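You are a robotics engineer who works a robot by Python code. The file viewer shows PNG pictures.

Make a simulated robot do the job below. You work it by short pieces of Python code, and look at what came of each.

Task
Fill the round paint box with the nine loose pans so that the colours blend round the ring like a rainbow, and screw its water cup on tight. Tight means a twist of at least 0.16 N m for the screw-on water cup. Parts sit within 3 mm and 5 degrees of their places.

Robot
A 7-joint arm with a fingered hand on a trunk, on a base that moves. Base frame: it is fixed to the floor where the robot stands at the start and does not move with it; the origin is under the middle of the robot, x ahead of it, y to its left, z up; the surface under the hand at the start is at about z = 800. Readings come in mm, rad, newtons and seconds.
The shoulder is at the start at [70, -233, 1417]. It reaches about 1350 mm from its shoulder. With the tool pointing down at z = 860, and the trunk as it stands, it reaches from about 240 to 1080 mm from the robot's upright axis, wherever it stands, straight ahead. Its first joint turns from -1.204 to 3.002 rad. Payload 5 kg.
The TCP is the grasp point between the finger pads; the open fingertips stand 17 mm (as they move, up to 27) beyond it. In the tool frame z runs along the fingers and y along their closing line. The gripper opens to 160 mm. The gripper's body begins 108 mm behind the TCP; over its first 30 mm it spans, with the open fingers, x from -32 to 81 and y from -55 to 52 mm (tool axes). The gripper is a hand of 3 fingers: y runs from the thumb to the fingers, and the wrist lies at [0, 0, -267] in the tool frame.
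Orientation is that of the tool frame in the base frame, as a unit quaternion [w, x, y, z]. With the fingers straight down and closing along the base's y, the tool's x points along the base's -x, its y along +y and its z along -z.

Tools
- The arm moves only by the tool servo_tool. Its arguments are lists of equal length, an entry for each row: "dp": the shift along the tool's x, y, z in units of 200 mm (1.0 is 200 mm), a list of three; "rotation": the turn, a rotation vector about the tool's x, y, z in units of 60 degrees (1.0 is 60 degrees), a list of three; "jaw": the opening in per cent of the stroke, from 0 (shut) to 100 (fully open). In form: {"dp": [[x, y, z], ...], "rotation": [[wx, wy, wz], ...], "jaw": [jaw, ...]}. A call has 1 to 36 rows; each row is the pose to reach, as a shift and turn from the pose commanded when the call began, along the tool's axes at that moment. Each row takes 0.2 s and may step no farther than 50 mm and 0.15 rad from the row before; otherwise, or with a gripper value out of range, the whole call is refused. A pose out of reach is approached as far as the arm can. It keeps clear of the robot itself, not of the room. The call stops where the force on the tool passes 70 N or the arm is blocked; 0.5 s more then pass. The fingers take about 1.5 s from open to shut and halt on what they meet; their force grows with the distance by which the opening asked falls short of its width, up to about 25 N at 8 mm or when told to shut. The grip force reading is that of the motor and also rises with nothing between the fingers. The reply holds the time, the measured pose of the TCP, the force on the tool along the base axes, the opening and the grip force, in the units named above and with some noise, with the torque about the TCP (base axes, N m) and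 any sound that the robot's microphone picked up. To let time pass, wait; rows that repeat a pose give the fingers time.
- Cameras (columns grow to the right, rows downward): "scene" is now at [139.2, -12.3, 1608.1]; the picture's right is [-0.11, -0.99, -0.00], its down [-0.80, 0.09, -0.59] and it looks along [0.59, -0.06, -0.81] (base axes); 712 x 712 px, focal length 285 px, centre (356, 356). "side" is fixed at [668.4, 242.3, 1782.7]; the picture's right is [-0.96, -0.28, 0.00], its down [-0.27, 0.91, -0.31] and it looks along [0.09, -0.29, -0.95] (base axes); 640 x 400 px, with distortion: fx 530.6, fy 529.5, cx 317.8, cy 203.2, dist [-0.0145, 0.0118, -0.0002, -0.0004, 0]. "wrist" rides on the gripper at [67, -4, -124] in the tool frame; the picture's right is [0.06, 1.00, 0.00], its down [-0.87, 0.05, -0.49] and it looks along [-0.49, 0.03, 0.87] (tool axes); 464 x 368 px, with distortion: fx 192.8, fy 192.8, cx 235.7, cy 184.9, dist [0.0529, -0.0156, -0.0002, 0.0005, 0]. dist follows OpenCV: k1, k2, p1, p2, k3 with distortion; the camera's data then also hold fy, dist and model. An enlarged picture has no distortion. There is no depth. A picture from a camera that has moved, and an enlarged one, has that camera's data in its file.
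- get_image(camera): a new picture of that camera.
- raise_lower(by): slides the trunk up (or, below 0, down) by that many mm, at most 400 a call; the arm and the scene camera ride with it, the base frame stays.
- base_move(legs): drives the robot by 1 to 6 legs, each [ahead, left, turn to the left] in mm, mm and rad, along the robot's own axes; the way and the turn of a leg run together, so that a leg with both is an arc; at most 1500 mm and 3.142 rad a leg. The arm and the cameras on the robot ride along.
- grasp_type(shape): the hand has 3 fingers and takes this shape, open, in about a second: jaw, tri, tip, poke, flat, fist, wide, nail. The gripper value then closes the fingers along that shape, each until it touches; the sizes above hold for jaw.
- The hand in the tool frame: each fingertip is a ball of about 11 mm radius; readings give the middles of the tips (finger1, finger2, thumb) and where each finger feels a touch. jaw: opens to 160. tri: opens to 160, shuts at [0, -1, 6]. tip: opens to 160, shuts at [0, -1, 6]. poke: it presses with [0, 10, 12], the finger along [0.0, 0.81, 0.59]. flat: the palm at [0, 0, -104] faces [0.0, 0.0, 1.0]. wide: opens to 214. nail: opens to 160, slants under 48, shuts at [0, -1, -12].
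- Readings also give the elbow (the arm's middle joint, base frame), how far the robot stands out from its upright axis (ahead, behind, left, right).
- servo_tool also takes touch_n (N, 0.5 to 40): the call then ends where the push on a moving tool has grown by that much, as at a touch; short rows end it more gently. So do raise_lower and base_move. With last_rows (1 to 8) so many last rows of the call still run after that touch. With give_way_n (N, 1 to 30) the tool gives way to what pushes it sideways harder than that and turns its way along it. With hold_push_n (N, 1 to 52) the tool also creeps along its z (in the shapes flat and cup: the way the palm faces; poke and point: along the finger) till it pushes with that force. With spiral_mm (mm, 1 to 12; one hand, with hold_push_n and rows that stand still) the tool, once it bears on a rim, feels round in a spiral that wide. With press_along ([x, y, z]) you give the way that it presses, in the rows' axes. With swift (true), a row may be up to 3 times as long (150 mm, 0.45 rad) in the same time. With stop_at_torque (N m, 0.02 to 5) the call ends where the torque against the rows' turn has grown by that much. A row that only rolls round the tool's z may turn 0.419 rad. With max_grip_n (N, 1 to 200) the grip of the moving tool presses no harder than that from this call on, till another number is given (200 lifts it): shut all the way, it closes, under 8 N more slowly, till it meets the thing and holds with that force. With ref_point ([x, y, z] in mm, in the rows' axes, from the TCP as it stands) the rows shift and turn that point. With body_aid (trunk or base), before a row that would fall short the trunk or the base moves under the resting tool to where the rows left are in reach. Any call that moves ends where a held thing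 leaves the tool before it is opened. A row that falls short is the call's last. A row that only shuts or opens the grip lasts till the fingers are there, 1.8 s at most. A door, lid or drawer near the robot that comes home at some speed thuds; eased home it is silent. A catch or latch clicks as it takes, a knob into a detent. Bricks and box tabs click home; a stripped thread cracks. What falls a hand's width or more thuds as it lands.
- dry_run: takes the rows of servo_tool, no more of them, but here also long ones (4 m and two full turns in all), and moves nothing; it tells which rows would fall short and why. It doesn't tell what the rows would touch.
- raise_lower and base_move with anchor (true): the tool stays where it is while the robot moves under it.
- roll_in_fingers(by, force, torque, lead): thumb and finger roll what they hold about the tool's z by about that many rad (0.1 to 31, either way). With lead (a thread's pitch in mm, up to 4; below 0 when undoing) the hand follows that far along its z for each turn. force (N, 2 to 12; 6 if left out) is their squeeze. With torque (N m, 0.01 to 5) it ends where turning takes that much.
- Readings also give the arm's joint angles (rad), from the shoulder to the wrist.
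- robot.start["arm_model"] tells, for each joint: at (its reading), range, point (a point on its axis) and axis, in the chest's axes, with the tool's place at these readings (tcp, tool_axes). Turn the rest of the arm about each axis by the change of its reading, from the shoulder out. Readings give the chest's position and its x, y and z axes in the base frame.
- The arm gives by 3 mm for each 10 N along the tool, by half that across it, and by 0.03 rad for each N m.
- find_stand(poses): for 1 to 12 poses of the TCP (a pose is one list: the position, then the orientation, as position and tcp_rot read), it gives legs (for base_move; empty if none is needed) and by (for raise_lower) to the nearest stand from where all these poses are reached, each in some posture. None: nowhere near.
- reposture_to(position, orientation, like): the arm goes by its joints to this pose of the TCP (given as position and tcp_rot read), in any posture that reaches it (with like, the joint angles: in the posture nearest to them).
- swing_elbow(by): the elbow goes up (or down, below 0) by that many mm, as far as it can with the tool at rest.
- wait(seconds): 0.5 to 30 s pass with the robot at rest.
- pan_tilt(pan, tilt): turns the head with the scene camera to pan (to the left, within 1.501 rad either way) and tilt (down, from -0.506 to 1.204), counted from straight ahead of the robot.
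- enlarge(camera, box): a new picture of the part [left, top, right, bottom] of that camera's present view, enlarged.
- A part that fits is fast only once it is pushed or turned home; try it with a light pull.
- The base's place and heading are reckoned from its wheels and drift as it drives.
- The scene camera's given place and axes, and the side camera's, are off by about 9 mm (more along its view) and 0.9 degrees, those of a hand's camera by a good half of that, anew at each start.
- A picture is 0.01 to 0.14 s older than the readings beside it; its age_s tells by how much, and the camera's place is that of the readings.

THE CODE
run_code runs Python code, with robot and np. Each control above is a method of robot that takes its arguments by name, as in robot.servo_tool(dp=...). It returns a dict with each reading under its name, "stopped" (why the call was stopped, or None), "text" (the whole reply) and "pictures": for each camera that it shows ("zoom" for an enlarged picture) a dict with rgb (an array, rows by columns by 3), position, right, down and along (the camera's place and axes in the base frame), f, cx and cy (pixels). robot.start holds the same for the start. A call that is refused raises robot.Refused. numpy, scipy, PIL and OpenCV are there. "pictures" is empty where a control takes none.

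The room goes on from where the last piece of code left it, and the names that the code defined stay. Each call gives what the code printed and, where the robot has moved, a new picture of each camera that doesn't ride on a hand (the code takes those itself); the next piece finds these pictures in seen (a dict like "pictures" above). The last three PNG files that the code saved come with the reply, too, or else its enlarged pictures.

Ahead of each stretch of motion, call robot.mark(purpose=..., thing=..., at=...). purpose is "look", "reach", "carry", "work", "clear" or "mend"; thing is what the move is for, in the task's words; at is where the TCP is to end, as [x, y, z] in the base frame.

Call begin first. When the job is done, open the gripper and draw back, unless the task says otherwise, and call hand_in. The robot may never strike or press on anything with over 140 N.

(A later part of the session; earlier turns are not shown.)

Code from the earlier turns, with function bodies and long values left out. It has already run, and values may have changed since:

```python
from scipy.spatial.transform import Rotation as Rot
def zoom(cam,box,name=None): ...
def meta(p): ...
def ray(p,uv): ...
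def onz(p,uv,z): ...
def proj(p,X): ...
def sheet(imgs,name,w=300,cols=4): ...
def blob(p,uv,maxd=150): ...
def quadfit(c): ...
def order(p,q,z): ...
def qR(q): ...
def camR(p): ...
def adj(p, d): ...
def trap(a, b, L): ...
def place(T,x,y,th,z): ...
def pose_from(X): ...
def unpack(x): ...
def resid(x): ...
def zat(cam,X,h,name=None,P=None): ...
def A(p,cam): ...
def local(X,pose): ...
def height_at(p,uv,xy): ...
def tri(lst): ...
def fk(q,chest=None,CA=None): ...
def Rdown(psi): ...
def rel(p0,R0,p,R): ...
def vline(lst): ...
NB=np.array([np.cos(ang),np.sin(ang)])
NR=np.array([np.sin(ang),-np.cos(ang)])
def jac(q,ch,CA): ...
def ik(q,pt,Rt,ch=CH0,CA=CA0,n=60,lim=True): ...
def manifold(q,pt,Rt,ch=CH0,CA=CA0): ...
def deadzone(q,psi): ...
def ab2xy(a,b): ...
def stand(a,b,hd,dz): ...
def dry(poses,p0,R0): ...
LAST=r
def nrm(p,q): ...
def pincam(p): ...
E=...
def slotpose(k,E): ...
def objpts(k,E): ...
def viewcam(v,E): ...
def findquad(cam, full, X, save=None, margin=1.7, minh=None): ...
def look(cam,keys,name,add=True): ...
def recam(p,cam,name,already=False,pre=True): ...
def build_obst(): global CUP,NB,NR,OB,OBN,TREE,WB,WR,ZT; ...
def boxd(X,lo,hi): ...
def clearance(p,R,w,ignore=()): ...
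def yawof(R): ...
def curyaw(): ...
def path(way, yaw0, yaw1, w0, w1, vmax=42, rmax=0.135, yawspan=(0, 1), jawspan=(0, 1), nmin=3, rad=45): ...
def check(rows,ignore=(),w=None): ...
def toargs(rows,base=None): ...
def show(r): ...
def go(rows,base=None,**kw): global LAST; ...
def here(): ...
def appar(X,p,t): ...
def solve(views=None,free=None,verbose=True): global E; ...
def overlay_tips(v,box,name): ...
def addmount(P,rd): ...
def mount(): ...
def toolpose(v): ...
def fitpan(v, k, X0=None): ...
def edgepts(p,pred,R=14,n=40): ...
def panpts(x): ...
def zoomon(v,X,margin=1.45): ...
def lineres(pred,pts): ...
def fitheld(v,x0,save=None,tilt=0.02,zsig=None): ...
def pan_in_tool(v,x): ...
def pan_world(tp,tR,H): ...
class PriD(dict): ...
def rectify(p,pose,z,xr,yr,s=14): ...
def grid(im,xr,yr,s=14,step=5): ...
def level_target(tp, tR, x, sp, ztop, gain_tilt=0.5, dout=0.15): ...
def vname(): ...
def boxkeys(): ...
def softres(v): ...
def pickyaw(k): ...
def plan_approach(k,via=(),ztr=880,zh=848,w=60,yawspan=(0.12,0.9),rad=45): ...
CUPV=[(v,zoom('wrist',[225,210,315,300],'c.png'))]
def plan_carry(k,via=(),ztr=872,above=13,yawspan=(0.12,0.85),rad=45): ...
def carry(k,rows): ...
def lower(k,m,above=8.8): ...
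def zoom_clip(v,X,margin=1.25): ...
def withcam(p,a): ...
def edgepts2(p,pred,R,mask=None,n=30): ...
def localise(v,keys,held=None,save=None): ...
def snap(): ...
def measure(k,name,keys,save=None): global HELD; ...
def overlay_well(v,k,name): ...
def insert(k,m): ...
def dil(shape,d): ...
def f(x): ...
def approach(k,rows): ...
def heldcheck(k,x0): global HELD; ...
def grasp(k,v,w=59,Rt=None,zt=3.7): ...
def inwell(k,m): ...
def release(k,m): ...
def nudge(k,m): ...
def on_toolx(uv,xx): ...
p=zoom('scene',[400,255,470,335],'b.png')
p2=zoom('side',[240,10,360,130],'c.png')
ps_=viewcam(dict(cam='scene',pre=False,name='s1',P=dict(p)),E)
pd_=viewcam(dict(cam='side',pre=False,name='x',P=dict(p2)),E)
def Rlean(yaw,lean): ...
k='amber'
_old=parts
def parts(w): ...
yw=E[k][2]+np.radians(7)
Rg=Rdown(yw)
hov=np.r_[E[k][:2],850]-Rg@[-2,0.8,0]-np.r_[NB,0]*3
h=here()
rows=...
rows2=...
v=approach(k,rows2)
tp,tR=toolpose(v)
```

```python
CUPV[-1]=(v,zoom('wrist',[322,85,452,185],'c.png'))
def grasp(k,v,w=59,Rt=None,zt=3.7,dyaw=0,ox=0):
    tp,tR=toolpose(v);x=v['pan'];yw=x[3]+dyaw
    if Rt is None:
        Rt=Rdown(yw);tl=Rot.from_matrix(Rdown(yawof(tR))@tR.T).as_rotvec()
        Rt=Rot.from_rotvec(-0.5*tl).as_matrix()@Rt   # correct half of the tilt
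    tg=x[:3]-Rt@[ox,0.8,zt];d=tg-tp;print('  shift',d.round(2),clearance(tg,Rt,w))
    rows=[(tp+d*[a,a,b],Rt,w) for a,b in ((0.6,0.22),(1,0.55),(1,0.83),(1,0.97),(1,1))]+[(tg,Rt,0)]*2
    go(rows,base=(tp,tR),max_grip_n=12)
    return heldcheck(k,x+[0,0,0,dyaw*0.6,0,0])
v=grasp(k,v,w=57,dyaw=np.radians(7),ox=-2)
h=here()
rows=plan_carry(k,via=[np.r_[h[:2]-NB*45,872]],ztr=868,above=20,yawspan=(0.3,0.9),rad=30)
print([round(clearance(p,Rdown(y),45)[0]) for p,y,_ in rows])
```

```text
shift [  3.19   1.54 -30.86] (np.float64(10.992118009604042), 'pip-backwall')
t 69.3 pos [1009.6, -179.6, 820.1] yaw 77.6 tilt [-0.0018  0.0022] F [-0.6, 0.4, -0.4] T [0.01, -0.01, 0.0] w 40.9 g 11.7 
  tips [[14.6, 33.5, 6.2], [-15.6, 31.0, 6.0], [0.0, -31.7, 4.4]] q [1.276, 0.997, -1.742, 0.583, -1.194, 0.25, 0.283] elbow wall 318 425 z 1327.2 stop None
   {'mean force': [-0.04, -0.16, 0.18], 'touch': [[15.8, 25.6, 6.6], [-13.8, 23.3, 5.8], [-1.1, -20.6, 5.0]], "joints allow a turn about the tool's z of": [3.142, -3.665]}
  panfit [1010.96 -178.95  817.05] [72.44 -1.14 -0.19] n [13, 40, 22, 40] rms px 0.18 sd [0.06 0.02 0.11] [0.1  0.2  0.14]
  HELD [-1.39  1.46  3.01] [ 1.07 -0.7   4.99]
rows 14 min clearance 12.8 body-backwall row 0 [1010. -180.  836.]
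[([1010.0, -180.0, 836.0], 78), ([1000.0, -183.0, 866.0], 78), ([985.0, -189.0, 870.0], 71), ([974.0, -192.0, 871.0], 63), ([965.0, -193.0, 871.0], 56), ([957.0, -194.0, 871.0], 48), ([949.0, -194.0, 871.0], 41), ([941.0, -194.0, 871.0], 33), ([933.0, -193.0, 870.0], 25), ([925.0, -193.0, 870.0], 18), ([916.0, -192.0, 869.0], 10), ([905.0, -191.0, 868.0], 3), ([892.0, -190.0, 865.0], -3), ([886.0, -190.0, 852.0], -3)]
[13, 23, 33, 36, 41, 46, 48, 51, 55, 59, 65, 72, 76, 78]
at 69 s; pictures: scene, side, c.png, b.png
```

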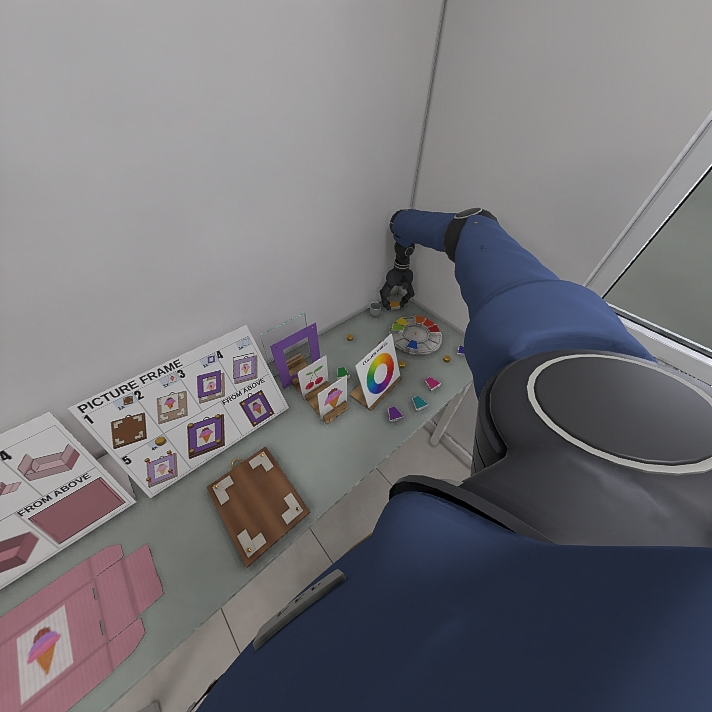

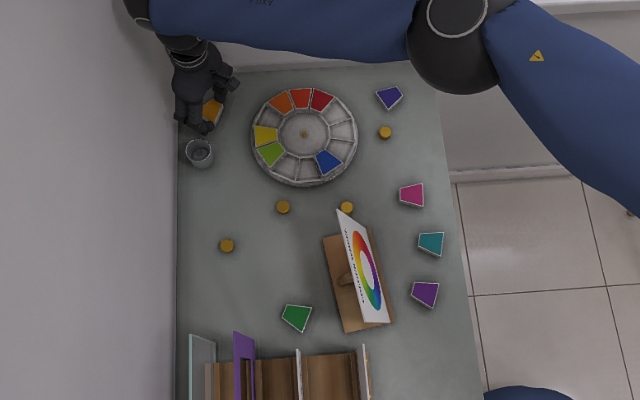

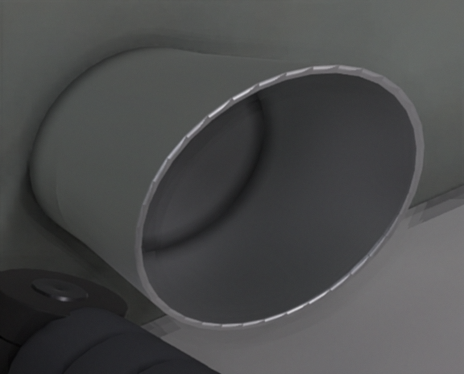

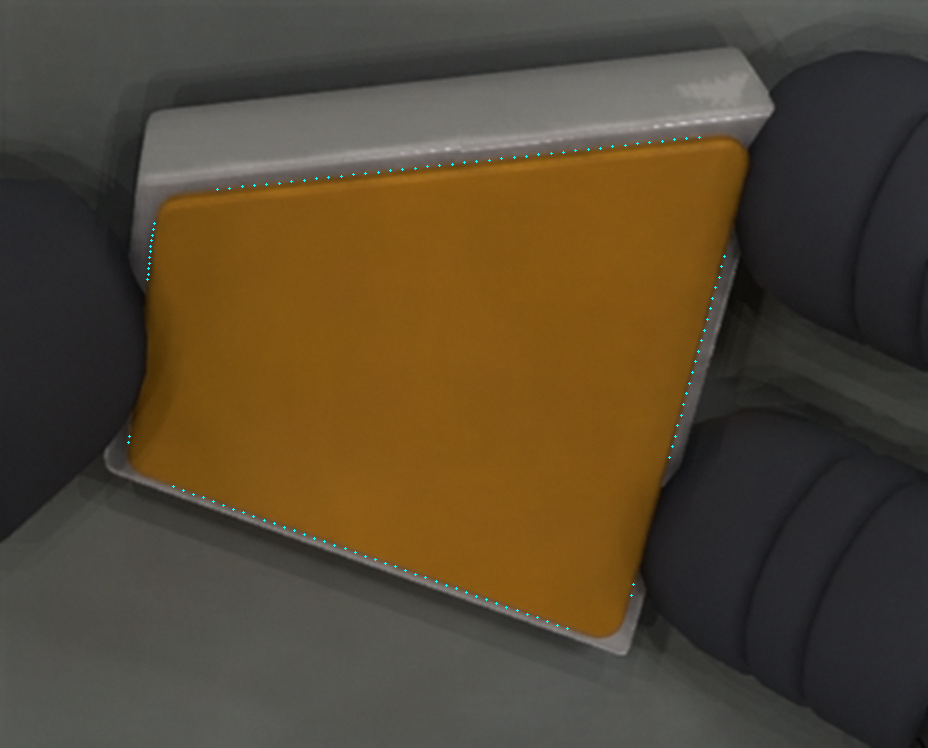

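```python
m=carry(k,rows)
o=local(m[3][:2],slotpose(k,E))
if np.abs(o).max()<5 and LAST['stopped'] is None: m=lower(k,m,above=7.8)
```

```text
t 72.6 pos [884.8, -189.0, 851.2] yaw -2.75 tilt [0.0014 0.0014] F [-0.2, 1.0, -0.1] T [-0.01, -0.01, -0.01] w 40.9 g 12.4 
  tips [[14.6, 33.5, 6.2], [-15.6, 31.0, 6.0], [0.0, -31.7, 4.4]] q [1.154, 1.34, -1.511, 1.203, -1.208, 0.03, 1.902] elbow wall 223 591 z 1367.7 stop None
   {'touch': [[15.8, 25.8, 6.1], [-14.1, 23.7, 5.0], [-1.7, -21.4, 5.1]], "joints allow a turn about the tool's z of": [1.047, -5.061]}
  aimed [ 886.4 -189.7  851.6]
  localise [-1.3725 -0.2624 -0.3211 -0.0027 -0.0004  0.0002] {'red': ([0, 0, 20, 21], 0.06), 'yellow': ([30, 30, 30, 30], 0.05), 'blue': ([30, 30, 30, 30], 0.03), 'in_orange': ([19, 30, 25, 0], 0.02), 'in_lime': ([30, 30, 30, 30], 0.05), 'in_redorange': ([0, 24, 30, 29], 0.02)}
  panfit [ 885.72 -190.38  848.53] [-7.9  -0.4   1.14] n [8, 40, 23, 40] rms px 0.19 sd [0.02 0.07 0.12] [0.12 0.14 0.25]
  tcp [ 884.29 -189.04  851.31] held [-1.27  1.49  2.79]
  OFFSET in slot (out,side): top [-2.17  0.53] bottom [-2.47  0.37] yaw -0.09 above seat 19.92
  shift [  2.42  -0.82 -12.14]
t 74.3 pos [887.6, -190.7, 838.8] yaw -2.84 tilt [ 0.0085 -0.0002] F [0.2, 1.1, -0.6] T [-0.01, 0.0, 0.0] w 40.8 g 12.0 
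  tips [[14.6, 33.5, 6.2], [-15.6, 31.0, 6.0], [0.0, -31.7, 4.4]] q [1.136, 1.33, -1.513, 1.185, -1.183, 0.03, 1.897] elbow wall 223 586 z 1361.5 stop None
   {'touch': [[15.6, 25.0, 6.0], [-14.2, 21.9, 5.6], [-0.1, -21.7, 4.3]], "joints allow a turn about the tool's z of": [1.047, -5.061]}
  localise [ 0.104   0.1623  0.0348 -0.0012  0.0001  0.0012] {'red': ([0, 0, 12, 24], 0.08), 'yellow': ([30, 28, 30, 30], 0.05), 'blue': ([30, 30, 0, 26], 0.04), 'in_orange': ([23, 30, 30, 0], 0.03), 'in_lime': ([30, 30, 30, 30], 0.04), 'in_redorange': ([0, 27, 30, 30], 0.03)}
  panfit [ 888.64 -191.36  836.46] [-7.85 -0.3   0.45] n [7, 40, 21, 40] rms px 0.2 sd [0.02 0.08 0.13] [0.13 0.15 0.27]
  tcp [ 887.45 -190.    839.28] held [-1.29  1.23  2.83]
  OFFSET in slot (out,side): top [ 0.85 -0.04] bottom [ 0.74 -0.14] yaw -0.04 above seat 7.85
at 74 s; pictures: scene, side, a.png, b.png
```

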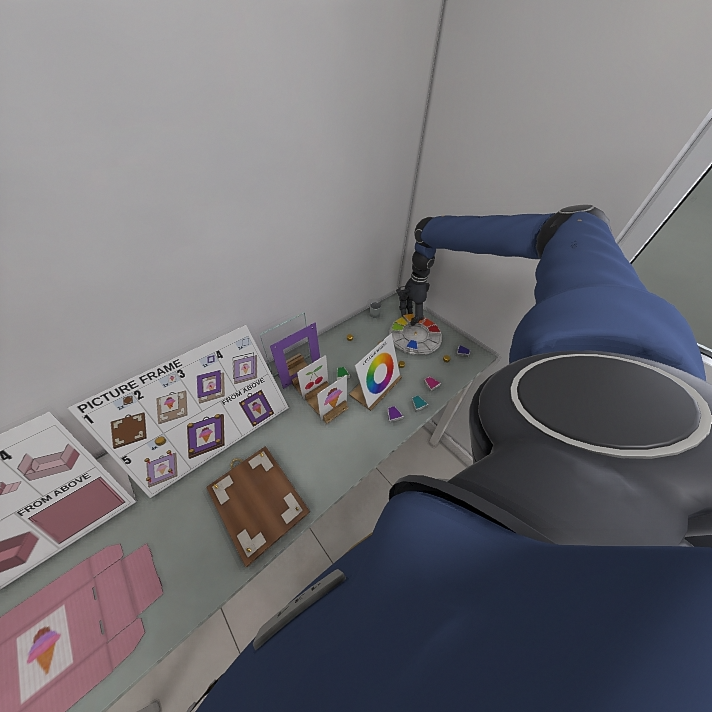

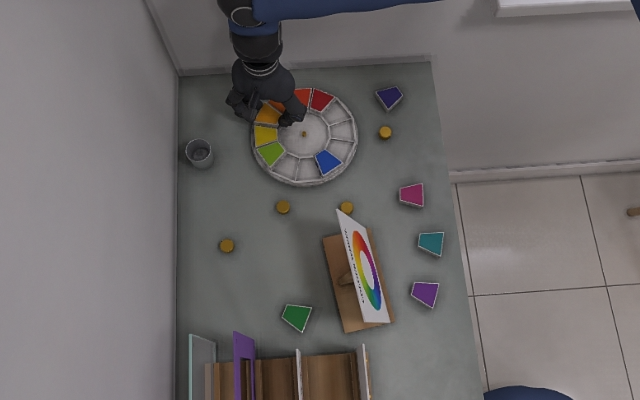

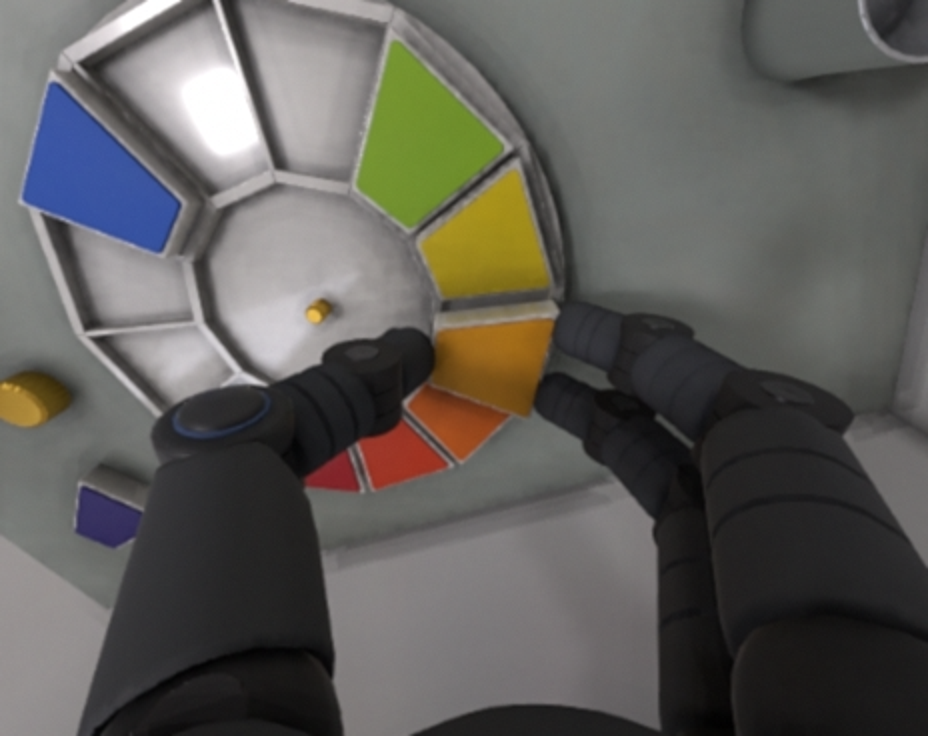

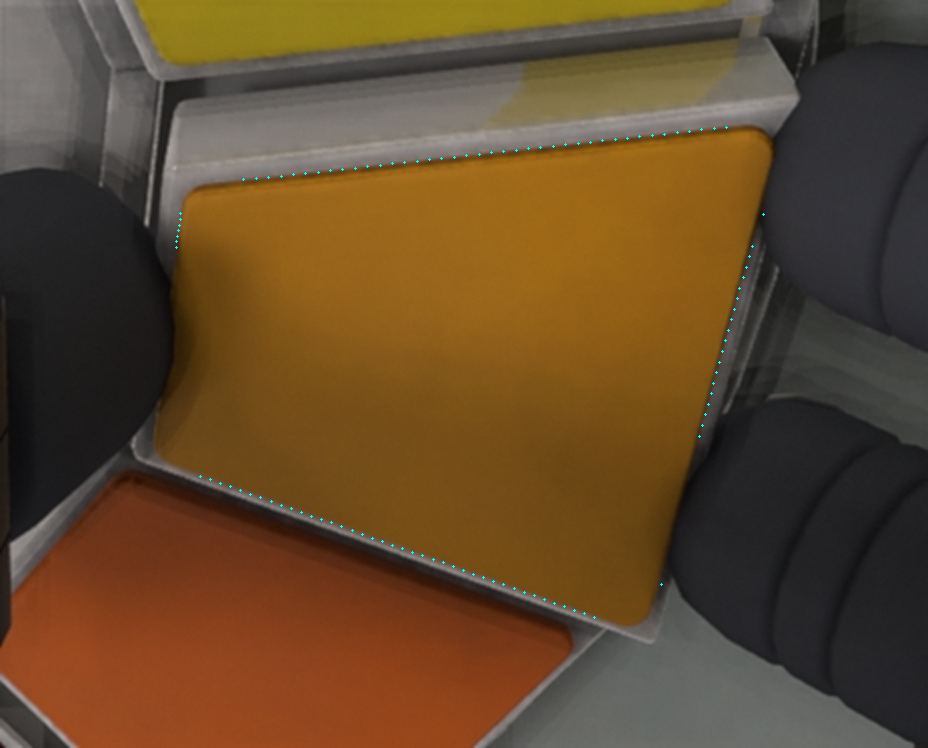

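```python
def insert(k,m):
    v,tp,tR,x=m;sp=slotpose(k,E)
    pt,Rt=level_target(tp,tR,x,sp,E['z'][1]+2.0,gain_tilt=0,dout=0.05);d=pt-tp;print('  shift',d.round(2))
    Rt=(Rot.from_rotvec(0.6*Rot.from_matrix(Rt@tR.T).as_rotvec())).as_matrix()@tR
    go([(tp+d*[1,1,f],Rt,0) for f in (0.06,0.3,0.58,0.82,1.0)],base=(tp,tR),touch_n=3.5)
    return measure(k,None,boxkeys(),'b.png')
m=insert(k,m)
if inwell(k,m): release(k,m)
```

```text
shift [-0.69  0.21 -5.86]
t 75.7 pos [887.4, -190.3, 833.9] yaw -2.84 tilt [ 0.0085 -0.0002] F [-0.4, -0.4, -0.3] T [0.0, 0.02, 0.01] w 40.8 g 12.0 
  tips [[14.6, 33.5, 6.2], [-14.8, 29.1, 5.7], [0.0, -31.7, 4.4]] q [1.129, 1.326, -1.513, 1.182, -1.175, 0.03, 1.899] elbow wall 230 584 z 1360.0 stop None
   {'touch': [[15.7, 25.0, 5.8], [-13.9, 22.1, 5.9], [-1.6, -21.3, 5.0]], "joints allow a turn about the tool's z of": [1.047, -5.061]}
  localise [-1.3713  0.7781 -0.6634 -0.0022  0.0002  0.0018] {'red': ([0, 0, 10, 27], 0.02), 'yellow': ([30, 0, 30, 30], 0.06), 'blue': ([30, 28, 0, 22], 0.04), 'in_orange': ([25, 30, 30, 30], 0.04), 'in_lime': ([30, 30, 30, 30], 0.04), 'in_redorange': ([5, 30, 30, 30], 0.02)}
  panfit [ 887.9  -190.79  830.91] [-7.71 -0.25  0.05] n [7, 40, 21, 40] rms px 0.1 sd [0.02 0.07 0.12] [0.12 0.14 0.26]
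  tcp [ 886.92 -189.4   833.84] held [-1.32  1.03  2.94]
  OFFSET in slot (out,side): top [0.04 0.43] bottom [0.03 0.35] yaw 0.1 above seat 2.31
t 77.6 pos [888.1, -190.3, 835.9] yaw -2.84 tilt [ 0.0085 -0.0002] F [0.4, 0.2, 0.0] T [-0.01, -0.01, -0.02] w 58.7 g 0.1 
  tips [[15.5, 40.3, 5.5], [-14.8, 39.6, 6.2], [0.2, -41.1, 5.1]] q [1.131, 1.328, -1.511, 1.185, -1.178, 0.03, 1.899] elbow wall 225 587 z 1359.2 stop None
   {"joints allow a turn about the tool's z of": [1.047, -5.061]}
  localise [-1.6079 -0.2111 -0.5795 -0.0015  0.0008  0.0001] {'red': ([0, 0, 18, 30], 0.09), 'yellow': ([30, 30, 30, 30], 0.05), 'blue': ([30, 29, 0, 23], 0.03), 'in_orange': ([30, 30, 30, 30], 0.03), 'in_lime': ([30, 30, 30, 30], 0.05), 'in_redorange': ([30, 30, 30, 30], 0.03)}
  panfit [ 888.12 -190.77  828.6 ] [352.42   0.18   0.02] n [40, 40, 40, 40] rms px 0.16 sd [0.01 0.04 0.07] [0.06 0.08 0.16]
  SEATED: offset [0.26 0.48] dz -0.0
at 78 s; pictures: scene, side, b.png, c.png
```

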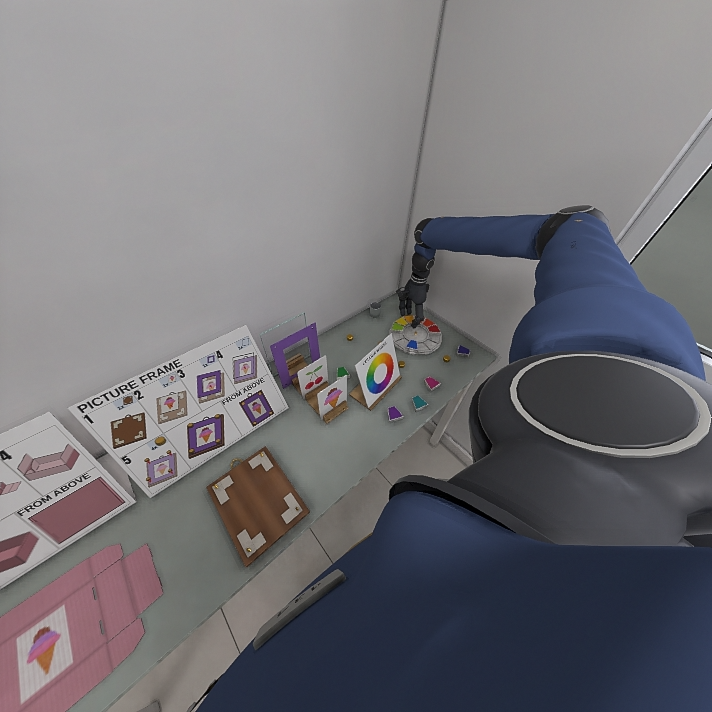

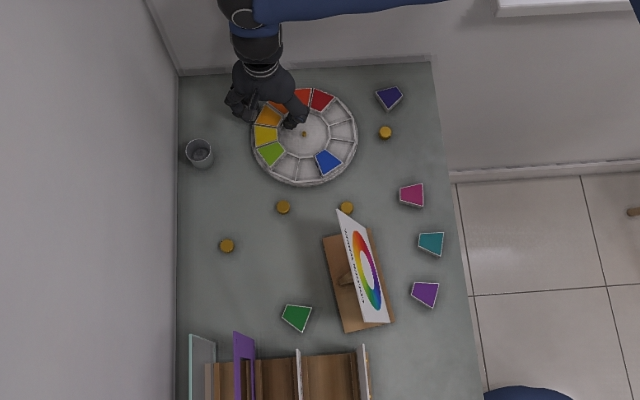

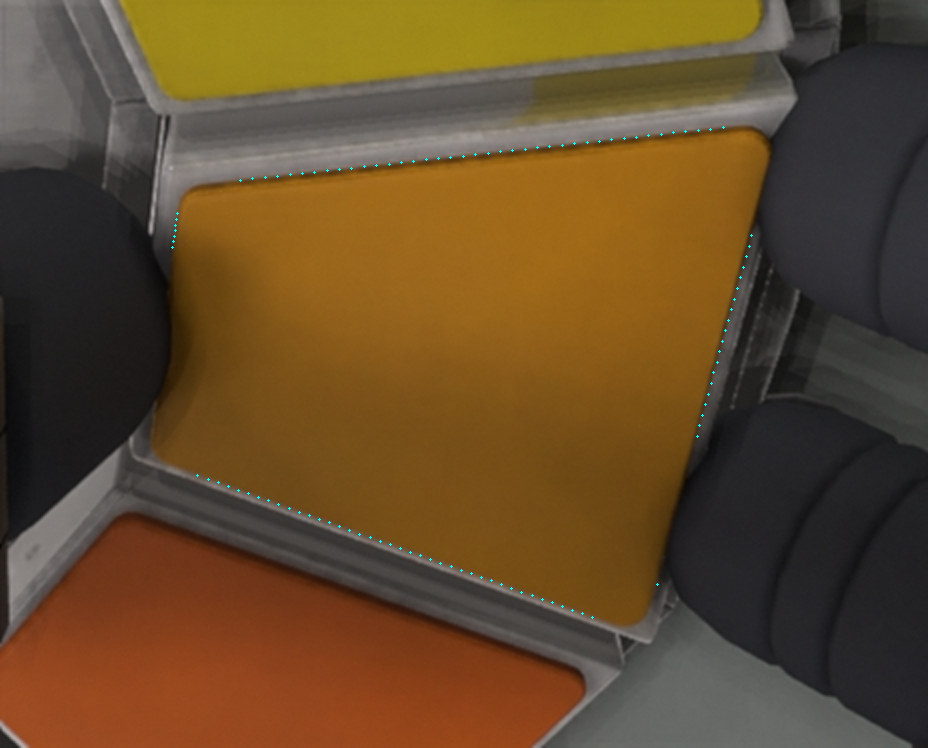

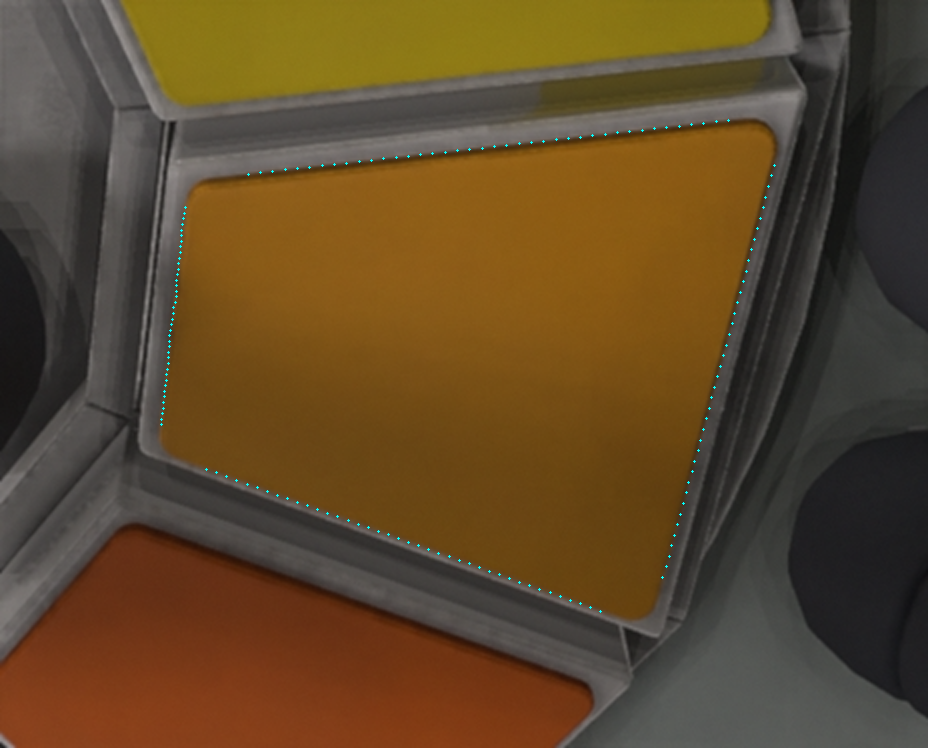

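```python
k='indigo'
rows=plan_approach(k,ztr=872,w=59)
t=robot.dry_run(**toargs(rows))['text'];print(t)
if 'every row' in t and check(rows)>8:
    v=approach(k,rows)
    if np.linalg.norm(v['pan'][:2]-E[k][:2])<4:
        v=grasp(k,v)
        rows=plan_carry(k,ztr=868,above=20,yawspan=(0.14,0.9),rad=35);print(robot.dry_run(**toargs(rows))['text'])
```

```text
rows 10 min clearance 26.9 tips-knob row 9 [ 669. -316.  848.]
[([888.0, -190.0, 853.0], -3), ([866.0, -203.0, 871.0], -1), ([833.0, -222.0, 872.0], 6), ([806.0, -237.0, 872.0], 14), ([782.0, -251.0, 872.0], 22), ([758.0, -265.0, 872.0], 29), ([732.0, -281.0, 872.0], 37), ([699.0, -299.0, 872.0], 45), ([672.0, -315.0, 864.0], 47), ([669.0, -316.0, 848.0], 47)]
every row is in reach
fingertips at the last pose, as now bent (base frame): [[685.0, -276.0, 841.0], [707.0, -296.0, 841.0], [641.0, -346.0, 842.0]]
rows 10 min clearance 26.9 tips-knob row 9 [ 669. -316.  848.]
t 80.7 pos [667.4, -316.7, 845.9] yaw 47.29 tilt [-0.0007 -0.0019] F [-0.1, -0.2, 0.4] T [0.02, -0.01, 0.02] w 60.2 g 0.1 
  tips [[15.5, 40.3, 5.5], [-14.8, 39.6, 6.2], [0.8, -41.7, 3.8]] q [1.073, 1.724, -1.686, 1.58, -0.96, 0.059, 1.031] elbow wall 189 788 z 1453.8 stop None
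   {"joints allow a turn about the tool's z of": [1.92, -4.014]}
  aimed [ 669.4 -316.4  848. ]
  panfit [ 670.27 -314.84  816.43] [47.57  0.03  0.07] n [40, 40, 40, 40] rms px 0.09 sd [0.03 0.02 0.07] [0.05 0.09 0.1 ]
  expected [ 670.1 -315.6] 47.5 tcp [ 667.1 -315.1  847. ]
  shift [  2.62  -0.27 -26.84] (np.float64(23.51432869243676), 'tips-knob')
t 83.3 pos [672.4, -316.4, 821.5] yaw 47.29 tilt [-0.0007 -0.0019] F [0.3, -0.1, 0.0] T [-0.04, -0.02, 0.0] w 41.7 g 12.0 
  tips [[15.1, 31.0, 6.6], [-14.8, 30.6, 6.6], [-0.2, -32.1, 3.8]] q [1.049, 1.691, -1.712, 1.546, -0.909, 0.066, 1.037] elbow wall 191 773 z 1444.4 stop None
   {'mean force': [-0.37, 0.22, -0.05], 'touch': [[14.8, 22.7, 5.7], [-14.8, 21.8, 5.6], [-0.1, -22.8, 5.9]], "joints allow a turn about the tool's z of": [1.92, -4.014]}
  panfit [ 671.31 -314.9   815.38] [47.24 -0.42 -0.42] n [13, 40, 25, 40] rms px 0.09 sd [0.04 0.03 0.1 ] [0.1  0.17 0.18]
  HELD [1.22 0.31 4.26] [-0.01 -0.54  0.07]
rows 19 min clearance 27.0 tips-knob row 0 [ 672. -316.  838.]
[([672.0, -316.0, 838.0], 47), ([675.0, -311.0, 858.0], 51), ([679.0, -302.0, 865.0], 59), ([683.0, -293.0, 867.0], 67), ([687.0, -285.0, 868.0], 74), ([691.0, -277.0, 868.0], 82), ([694.0, -269.0, 868.0], 90), ([697.0, -262.0, 868.0], 97), ([701.0, -255.0, 868.0], 105), ([704.0, -248.0, 868.0], 113), ([707.0, -241.0, 868.0], 120), ([710.0, -234.0, 868.0], 128), ([714.0, -226.0, 868.0], 136), ([717.0, -219.0, 868.0], 144), ([721.0, -210.0, 868.0], 151), ([725.0, -201.0, 868.0], 159), ([730.0, -190.0, 868.0], 167), ([737.0, -177.0, 865.0], 172), ([740.0, -170.0, 853.0], 172)]
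every row is in reach
fingertips at the last pose, as now bent (base frame): [[705.0, -180.0, 846.0], [709.0, -150.0, 846.0], [770.0, -173.0, 848.0]]
at 83 s; pictures: scene, side, a.png, b.png
```

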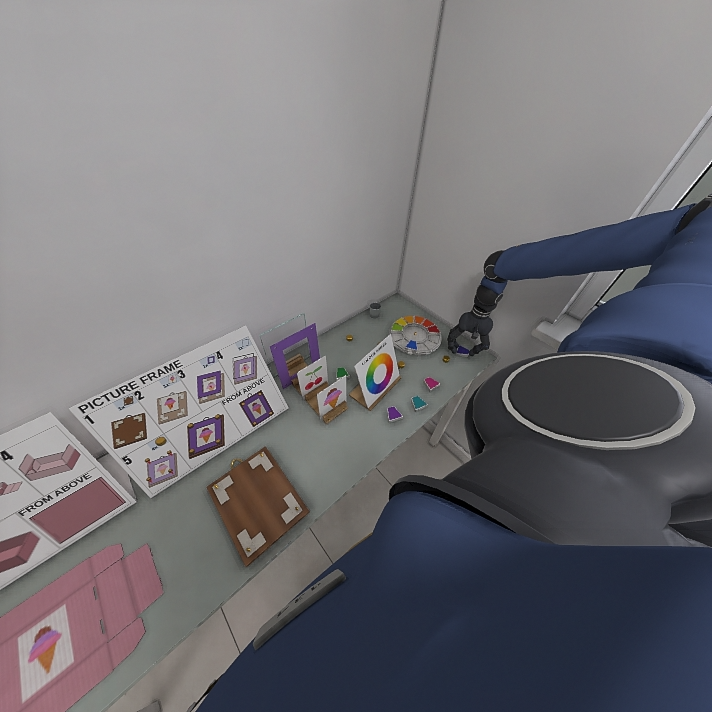

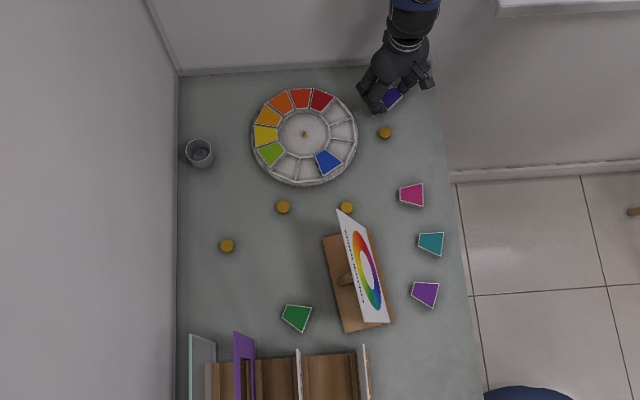

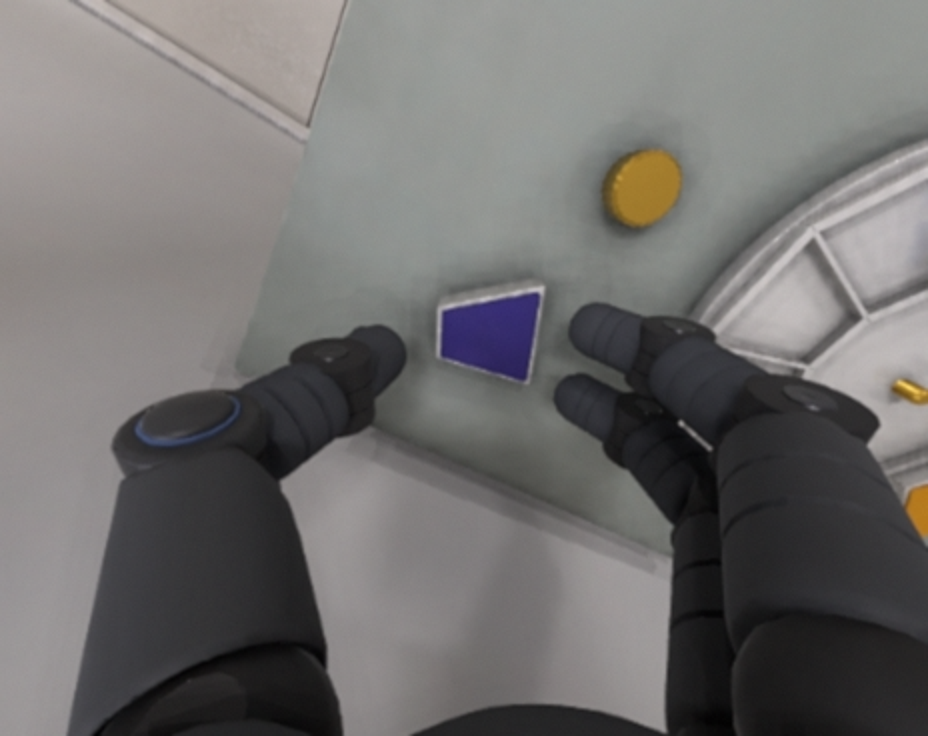

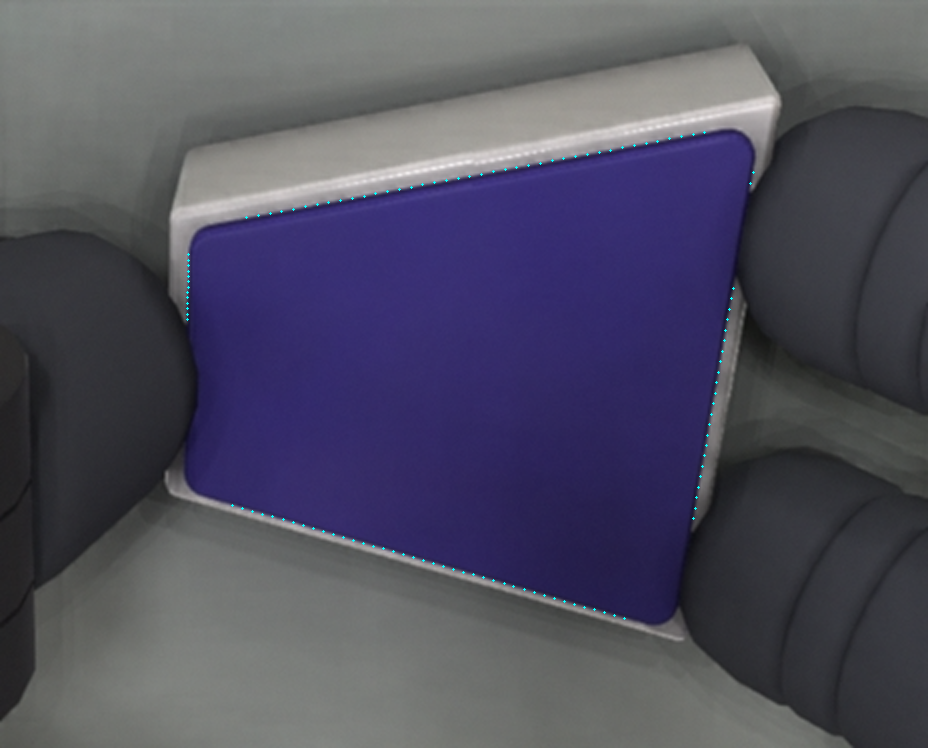

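```python
def putin(k,rows):
    m=carry(k,rows)
    o=local(m[3][:2],slotpose(k,E))
    if not(np.abs(o).max()<6 and LAST['stopped'] is None and LAST['grip_force']>6): print('CHECK');return m,False
    m=lower(k,m,above=7.8)
    o=local(m[3][:2],slotpose(k,E))
    if np.abs(o).max()>2.5: print('CHECK2');return m,False
    m=insert(k,m)
    if not inwell(k,m): return m,False
    x=release(k,m);return m,abs(x[2]-E['z'][1])<1
m,ok=putin(k,rows);print(ok)
```

```text
t 87.7 pos [738.2, -170.6, 853.5] yaw 172.46 tilt [0.0062 0.0081] F [0.8, -0.3, -0.6] T [-0.01, -0.02, 0.01] w 41.6 g 12.2 
  tips [[15.1, 31.0, 6.6], [-14.8, 30.6, 6.6], [-0.2, -32.1, 3.8]] q [0.951, 1.574, -1.419, 1.653, -1.093, -0.04, -0.951] elbow wall 194 707 z 1411.7 stop None
   {'touch': [[14.7, 23.6, 6.0], [-15.4, 23.5, 6.1], [0.0, -22.2, 6.0]], "joints allow a turn about the tool's z of": [3.84, -1.92]}
  aimed [ 739.7 -169.7  852.9]
  localise [ 0.6082 -0.9319 -1.2391  0.0023  0.0016 -0.0009] {'red': ([30, 30, 30, 30], 0.05), 'yellow': ([29, 30, 24, 0], 0.05), 'blue': ([5, 30, 24, 0], 0.04), 'in_orange': ([30, 30, 30, 30], 0.05), 'in_redorange': ([30, 30, 30, 30], 0.03), 'in_amber': ([30, 30, 30, 30], 0.05)}
  panfit [ 738.14 -171.53  849.72] [172.35   0.68  -0.39] n [10, 40, 17, 40] rms px 0.1 sd [0.02 0.07 0.12] [0.13 0.13 0.28]
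  tcp [ 738.67 -170.44  854.12] held [1.17 0.39 4.39]
  OFFSET in slot (out,side): top [1.   0.85] bottom [0.92 0.64] yaw 0.16 above seat 21.12
  shift [  0.84   0.69 -13.33]
t 89.0 pos [739.5, -168.0, 838.5] yaw 172.46 tilt [0.0043 0.0011] F [0.3, 0.0, -1.2] T [-0.01, -0.01, 0.0] w 41.6 g 12.6 
  tips [[15.1, 31.0, 6.6], [-14.8, 30.6, 6.6], [-0.2, -32.1, 3.8]] q [0.937, 1.555, -1.426, 1.639, -1.08, -0.049, -0.949] elbow wall 197 699 z 1408.2 stop None
   {'touch': [[14.5, 23.0, 6.0], [-14.6, 21.6, 5.8], [-0.2, -21.8, 6.2]], "joints allow a turn about the tool's z of": [3.84, -1.92]}
  localise [-2.316   0.3216 -0.9951  0.0022  0.0002  0.0009] {'red': ([30, 30, 0, 30], 0.09), 'yellow': ([22, 30, 30, 0], 0.1), 'blue': ([29, 30, 30, 0], 0.04), 'in_orange': ([30, 30, 0, 28], 0.07), 'in_redorange': ([30, 30, 30, 30], 0.04), 'in_amber': ([30, 30, 24, 30], 0.07)}
  panfit [ 738.97 -169.56  835.15] [172.31   0.25  -0.26] n [11, 40, 18, 40] rms px 0.1 sd [0.02 0.06 0.12] [0.12 0.13 0.27]
  tcp [ 739.56 -168.46  839.53] held [1.17 0.45 4.38]
  OFFSET in slot (out,side): top [ 0.45 -1.21] bottom [ 0.39 -1.29] yaw 0.12 above seat 6.54
  shift [ 0.18 -1.31 -4.54]
t 90.5 pos [739.6, -168.0, 834.4] yaw 172.46 tilt [ 0.0028 -0.0002] F [-0.5, -0.7, -1.0] T [-0.02, 0.0, -0.02] w 41.5 g 11.9 
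  tips [[15.1, 31.0, 6.6], [-14.8, 30.6, 6.6], [-0.2, -32.1, 3.8]] q [0.932, 1.553, -1.428, 1.634, -1.073, -0.049, -0.953] elbow wall 195 698 z 1404.6 stop None
   {'touch': [[15.4, 23.0, 6.5], [-15.2, 23.8, 5.6], [0.1, -21.3, 6.0]], "joints allow a turn about the tool's z of": [3.84, -1.92]}
  localise [-0.6034 -0.7384 -1.1272 -0.0001 -0.0006 -0.0001] {'red': ([30, 30, 0, 30], 0.08), 'yellow': ([19, 30, 30, 0], 0.11), 'blue': ([30, 30, 30, 30], 0.03), 'in_orange': ([30, 28, 0, 26], 0.05), 'in_redorange': ([30, 30, 30, 30], 0.04), 'in_amber': ([30, 28, 18, 30], 0.07)}
  panfit [ 738.85 -170.62  831.5 ] [172.32   0.26  -0.2 ] n [12, 40, 18, 40] rms px 0.11 sd [0.02 0.06 0.11] [0.12 0.13 0.27]
  tcp [ 739.47 -169.52  835.89] held [1.17 0.48 4.39]
  OFFSET in slot (out,side): top [ 0.43 -0.15] bottom [ 0.39 -0.22] yaw 0.13 above seat 2.9
t 92.4 pos [739.7, -169.6, 836.8] yaw 172.46 tilt [0.0043 0.0011] F [0.2, 0.4, -0.5] T [0.02, -0.02, -0.01] w 59.2 g 0.1 
  tips [[15.1, 40.9, 6.0], [-15.2, 40.5, 6.0], [0.0, -40.9, 5.0]] q [0.934, 1.553, -1.426, 1.634, -1.075, -0.049, -0.953] elbow wall 196 701 z 1406.5 stop None
   {"joints allow a turn about the tool's z of": [3.84, -1.92]}
  localise [-1.2789 -0.6192 -1.0799  0.0014 -0.0001 -0.0003] {'red': ([30, 30, 8, 30], 0.07), 'yellow': ([15, 30, 20, 0], 0.13), 'blue': ([30, 30, 30, 30], 0.03), 'in_orange': ([30, 30, 0, 28], 0.05), 'in_redorange': ([30, 30, 30, 30], 0.04), 'in_amber': ([30, 30, 23, 30], 0.08)}
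  panfit [ 739.42 -170.48  828.37] [172.24  -0.18   0.03] n [40, 40, 40, 40] rms px 0.08 sd [0.01 0.03 0.06] [0.06 0.08 0.17]
  SEATED: offset [-0.12 -0.36] dz -0.23
True
at 92 s; pictures: scene, side, a.png, b.png, c.png
```

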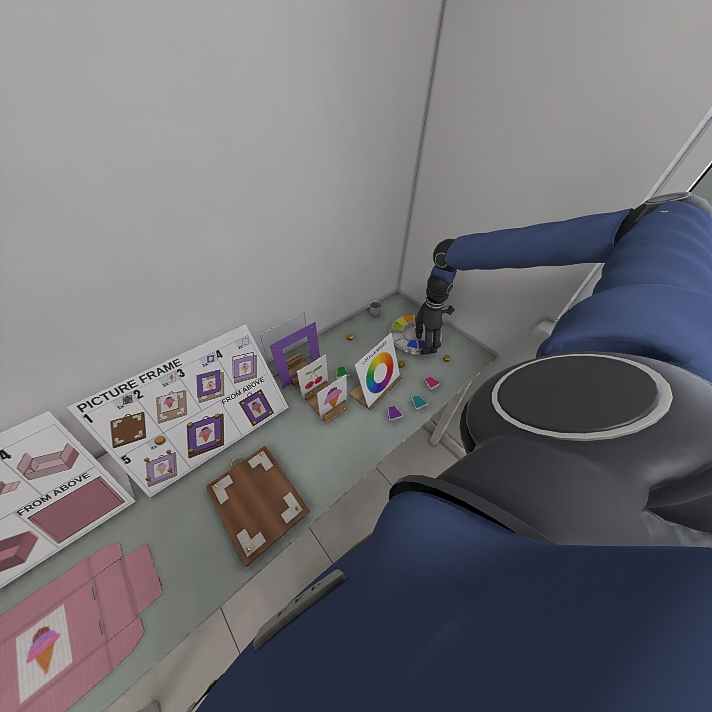

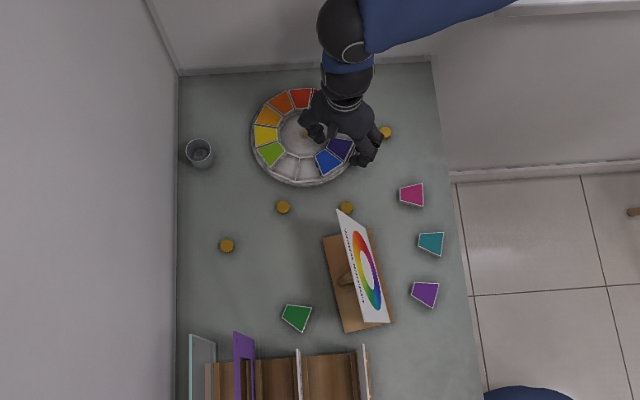

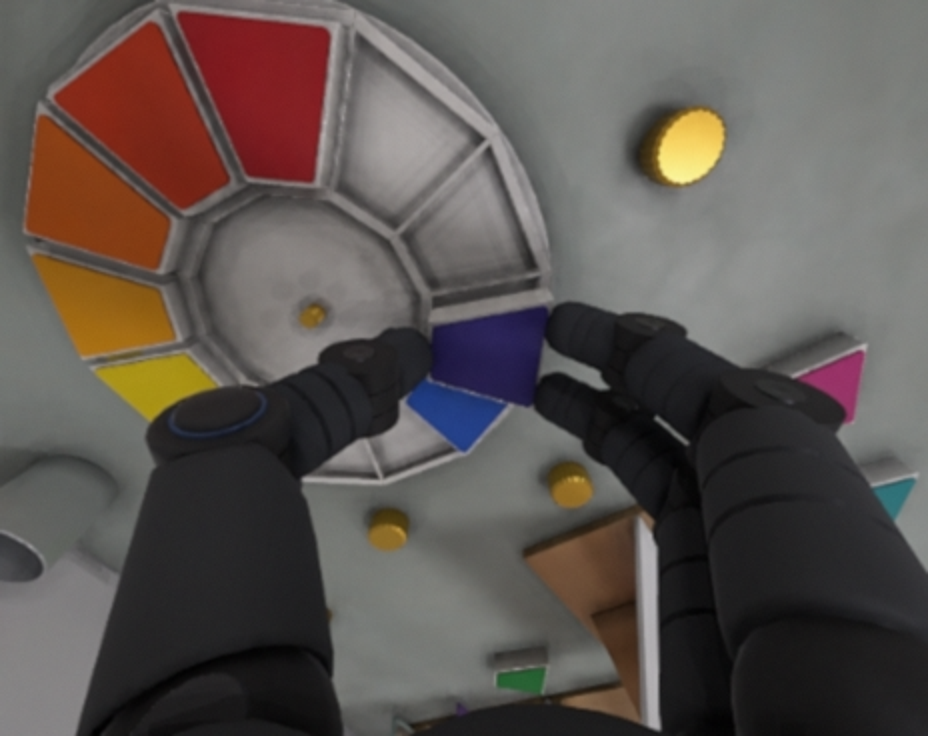

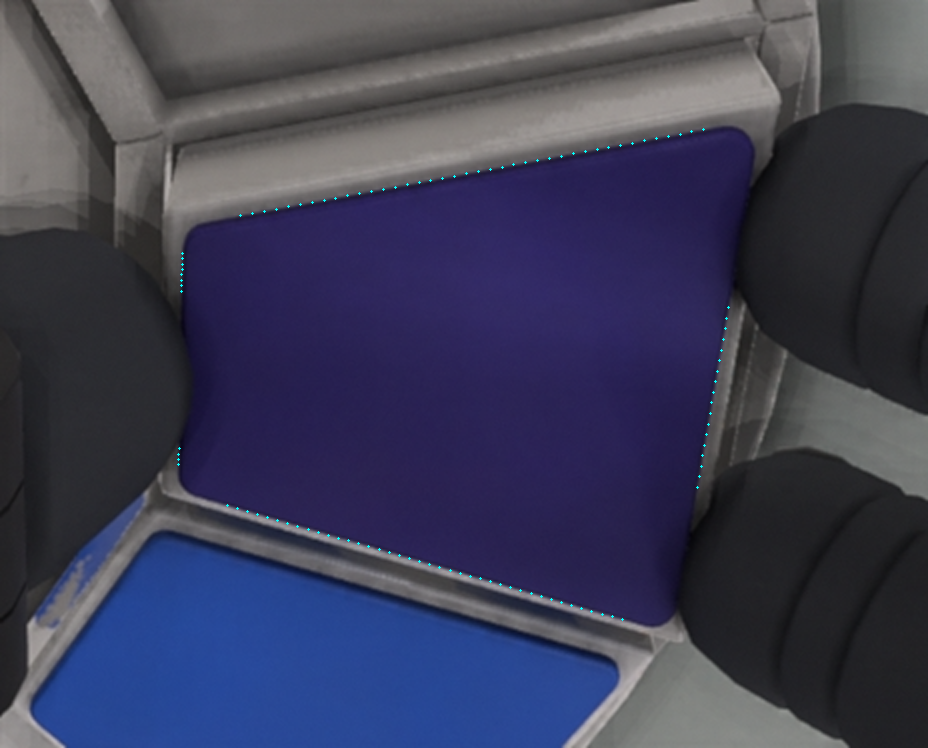

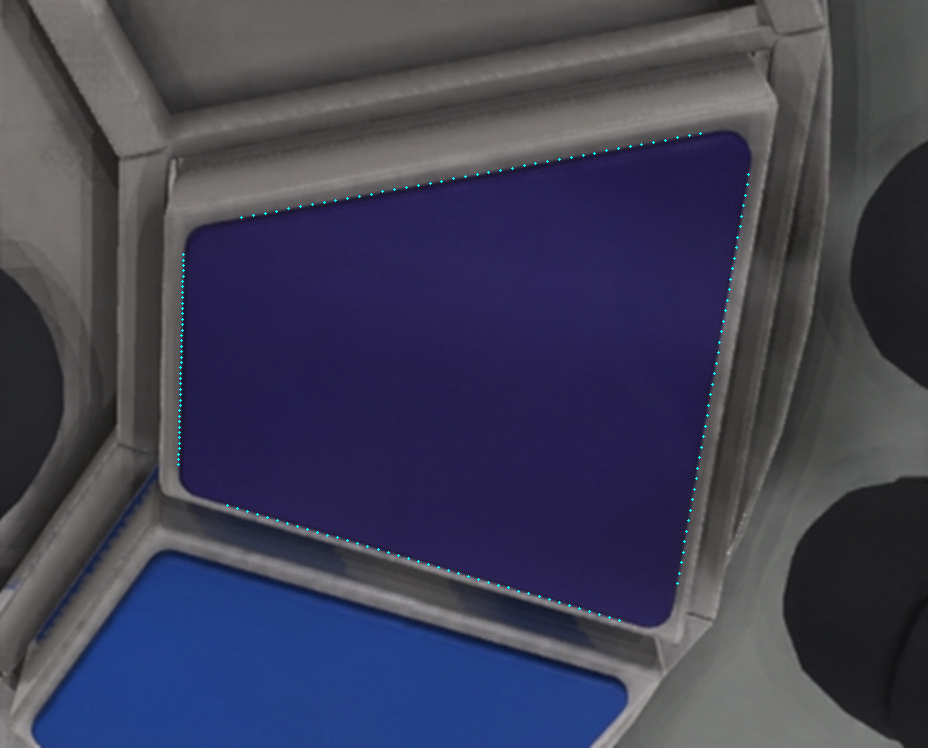

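```python
k='magenta'
rows=plan_approach(k,ztr=872,w=59)
t=robot.dry_run(**toargs(rows))['text'];print(t)
if 'every row' in t and check(rows)>8:
    v=approach(k,rows)
    if np.linalg.norm(v['pan'][:2]-E[k][:2])<4:
        v=grasp(k,v,zt=3.4)
        rows=plan_carry(k,ztr=868,above=20,yawspan=(0.14,0.9),rad=35);print(robot.dry_run(**toargs(rows))['text'])
```

```text
rows 7 min clearance 40.1 tips-knob row 0 [ 740. -170.  852.]
[([740.0, -170.0, 852.0], 172), ([719.0, -163.0, 870.0], 174), ([682.0, -152.0, 872.0], 180), ([646.0, -140.0, 872.0], 187), ([609.0, -129.0, 872.0], 193), ([582.0, -121.0, 863.0], 195), ([580.0, -120.0, 848.0], 195)]
every row is in reach
fingertips at the last pose, as now bent (base frame): [[545.0, -144.0, 842.0], [537.0, -115.0, 842.0], [619.0, -109.0, 843.0]]
rows 7 min clearance 40.1 tips-knob row 0 [ 740. -170.  852.]
t 94.2 pos [580.0, -117.5, 849.2] yaw 194.95 tilt [-0.0049 -0.0063] F [-0.1, -0.1, -0.4] T [0.02, 0.0, -0.03] w 60.5 g 0.0 
  tips [[15.1, 40.9, 6.0], [-15.2, 40.9, 5.5], [0.3, -42.3, 4.9]] q [0.892, 1.721, -1.522, 2.035, -0.97, -0.187, -1.152] elbow wall 192 778 z 1458.0 stop None
   {"joints allow a turn about the tool's z of": [4.189, -1.745]}
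  aimed [ 580.3 -120.   848. ]
  panfit [ 578.21 -121.37  816.68] [-164.87   -0.15   -0.02] n [40, 40, 40, 40] rms px 0.12 sd [0.02 0.03 0.07] [0.05 0.1  0.1 ]
  expected [ 579.4 -120.3] -164.9 tcp [ 580.9 -119.5  848.8]
  shift [ -1.94  -1.63 -28.67] (np.float64(51.19550455586953), 'tdip-knob')
t 96.8 pos [578.1, -120.9, 820.2] yaw 194.95 tilt [-0.0037 -0.0048] F [0.4, -1.0, -0.5] T [-0.02, 0.0, -0.02] w 40.4 g 12.0 
  tips [[15.4, 32.8, 4.8], [-15.5, 31.6, 5.4], [-0.3, -30.6, 5.3]] q [0.86, 1.695, -1.552, 2.004, -0.909, -0.201, -1.171] elbow wall 189 763 z 1449.3 stop None
   {'mean force': [0.16, -0.11, 0.24], 'touch': [[15.5, 23.1, 5.9], [-14.4, 23.6, 5.8], [-0.3, -21.0, 4.8]], "joints allow a turn about the tool's z of": [4.189, -1.745]}
  panfit [ 577.27 -119.46  816.98] [-165.59   -0.1    -0.45] n [16, 40, 20, 40] rms px 0.09 sd [0.02 0.05 0.1 ] [0.11 0.11 0.24]
  HELD [-0.71  1.32  3.74] [0.66 0.   0.5 ]
rows 9 min clearance 31.9 tips-knob row 4 [ 677. -182.  868.]
[([578.0, -121.0, 836.0], 195), ([588.0, -127.0, 863.0], 196), ([621.0, -147.0, 868.0], 202), ([650.0, -166.0, 868.0], 209), ([677.0, -182.0, 868.0], 216), ([705.0, -200.0, 868.0], 224), ([737.0, -220.0, 868.0], 230), ([764.0, -236.0, 865.0], 233), ([769.0, -240.0, 852.0], 233)]
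every row is in reach
fingertips at the last pose, as now bent (base frame): [[761.0, -274.0, 845.0], [737.0, -256.0, 845.0], [787.0, -215.0, 847.0]]
at 97 s; pictures: scene, side, a.png, b.png
```

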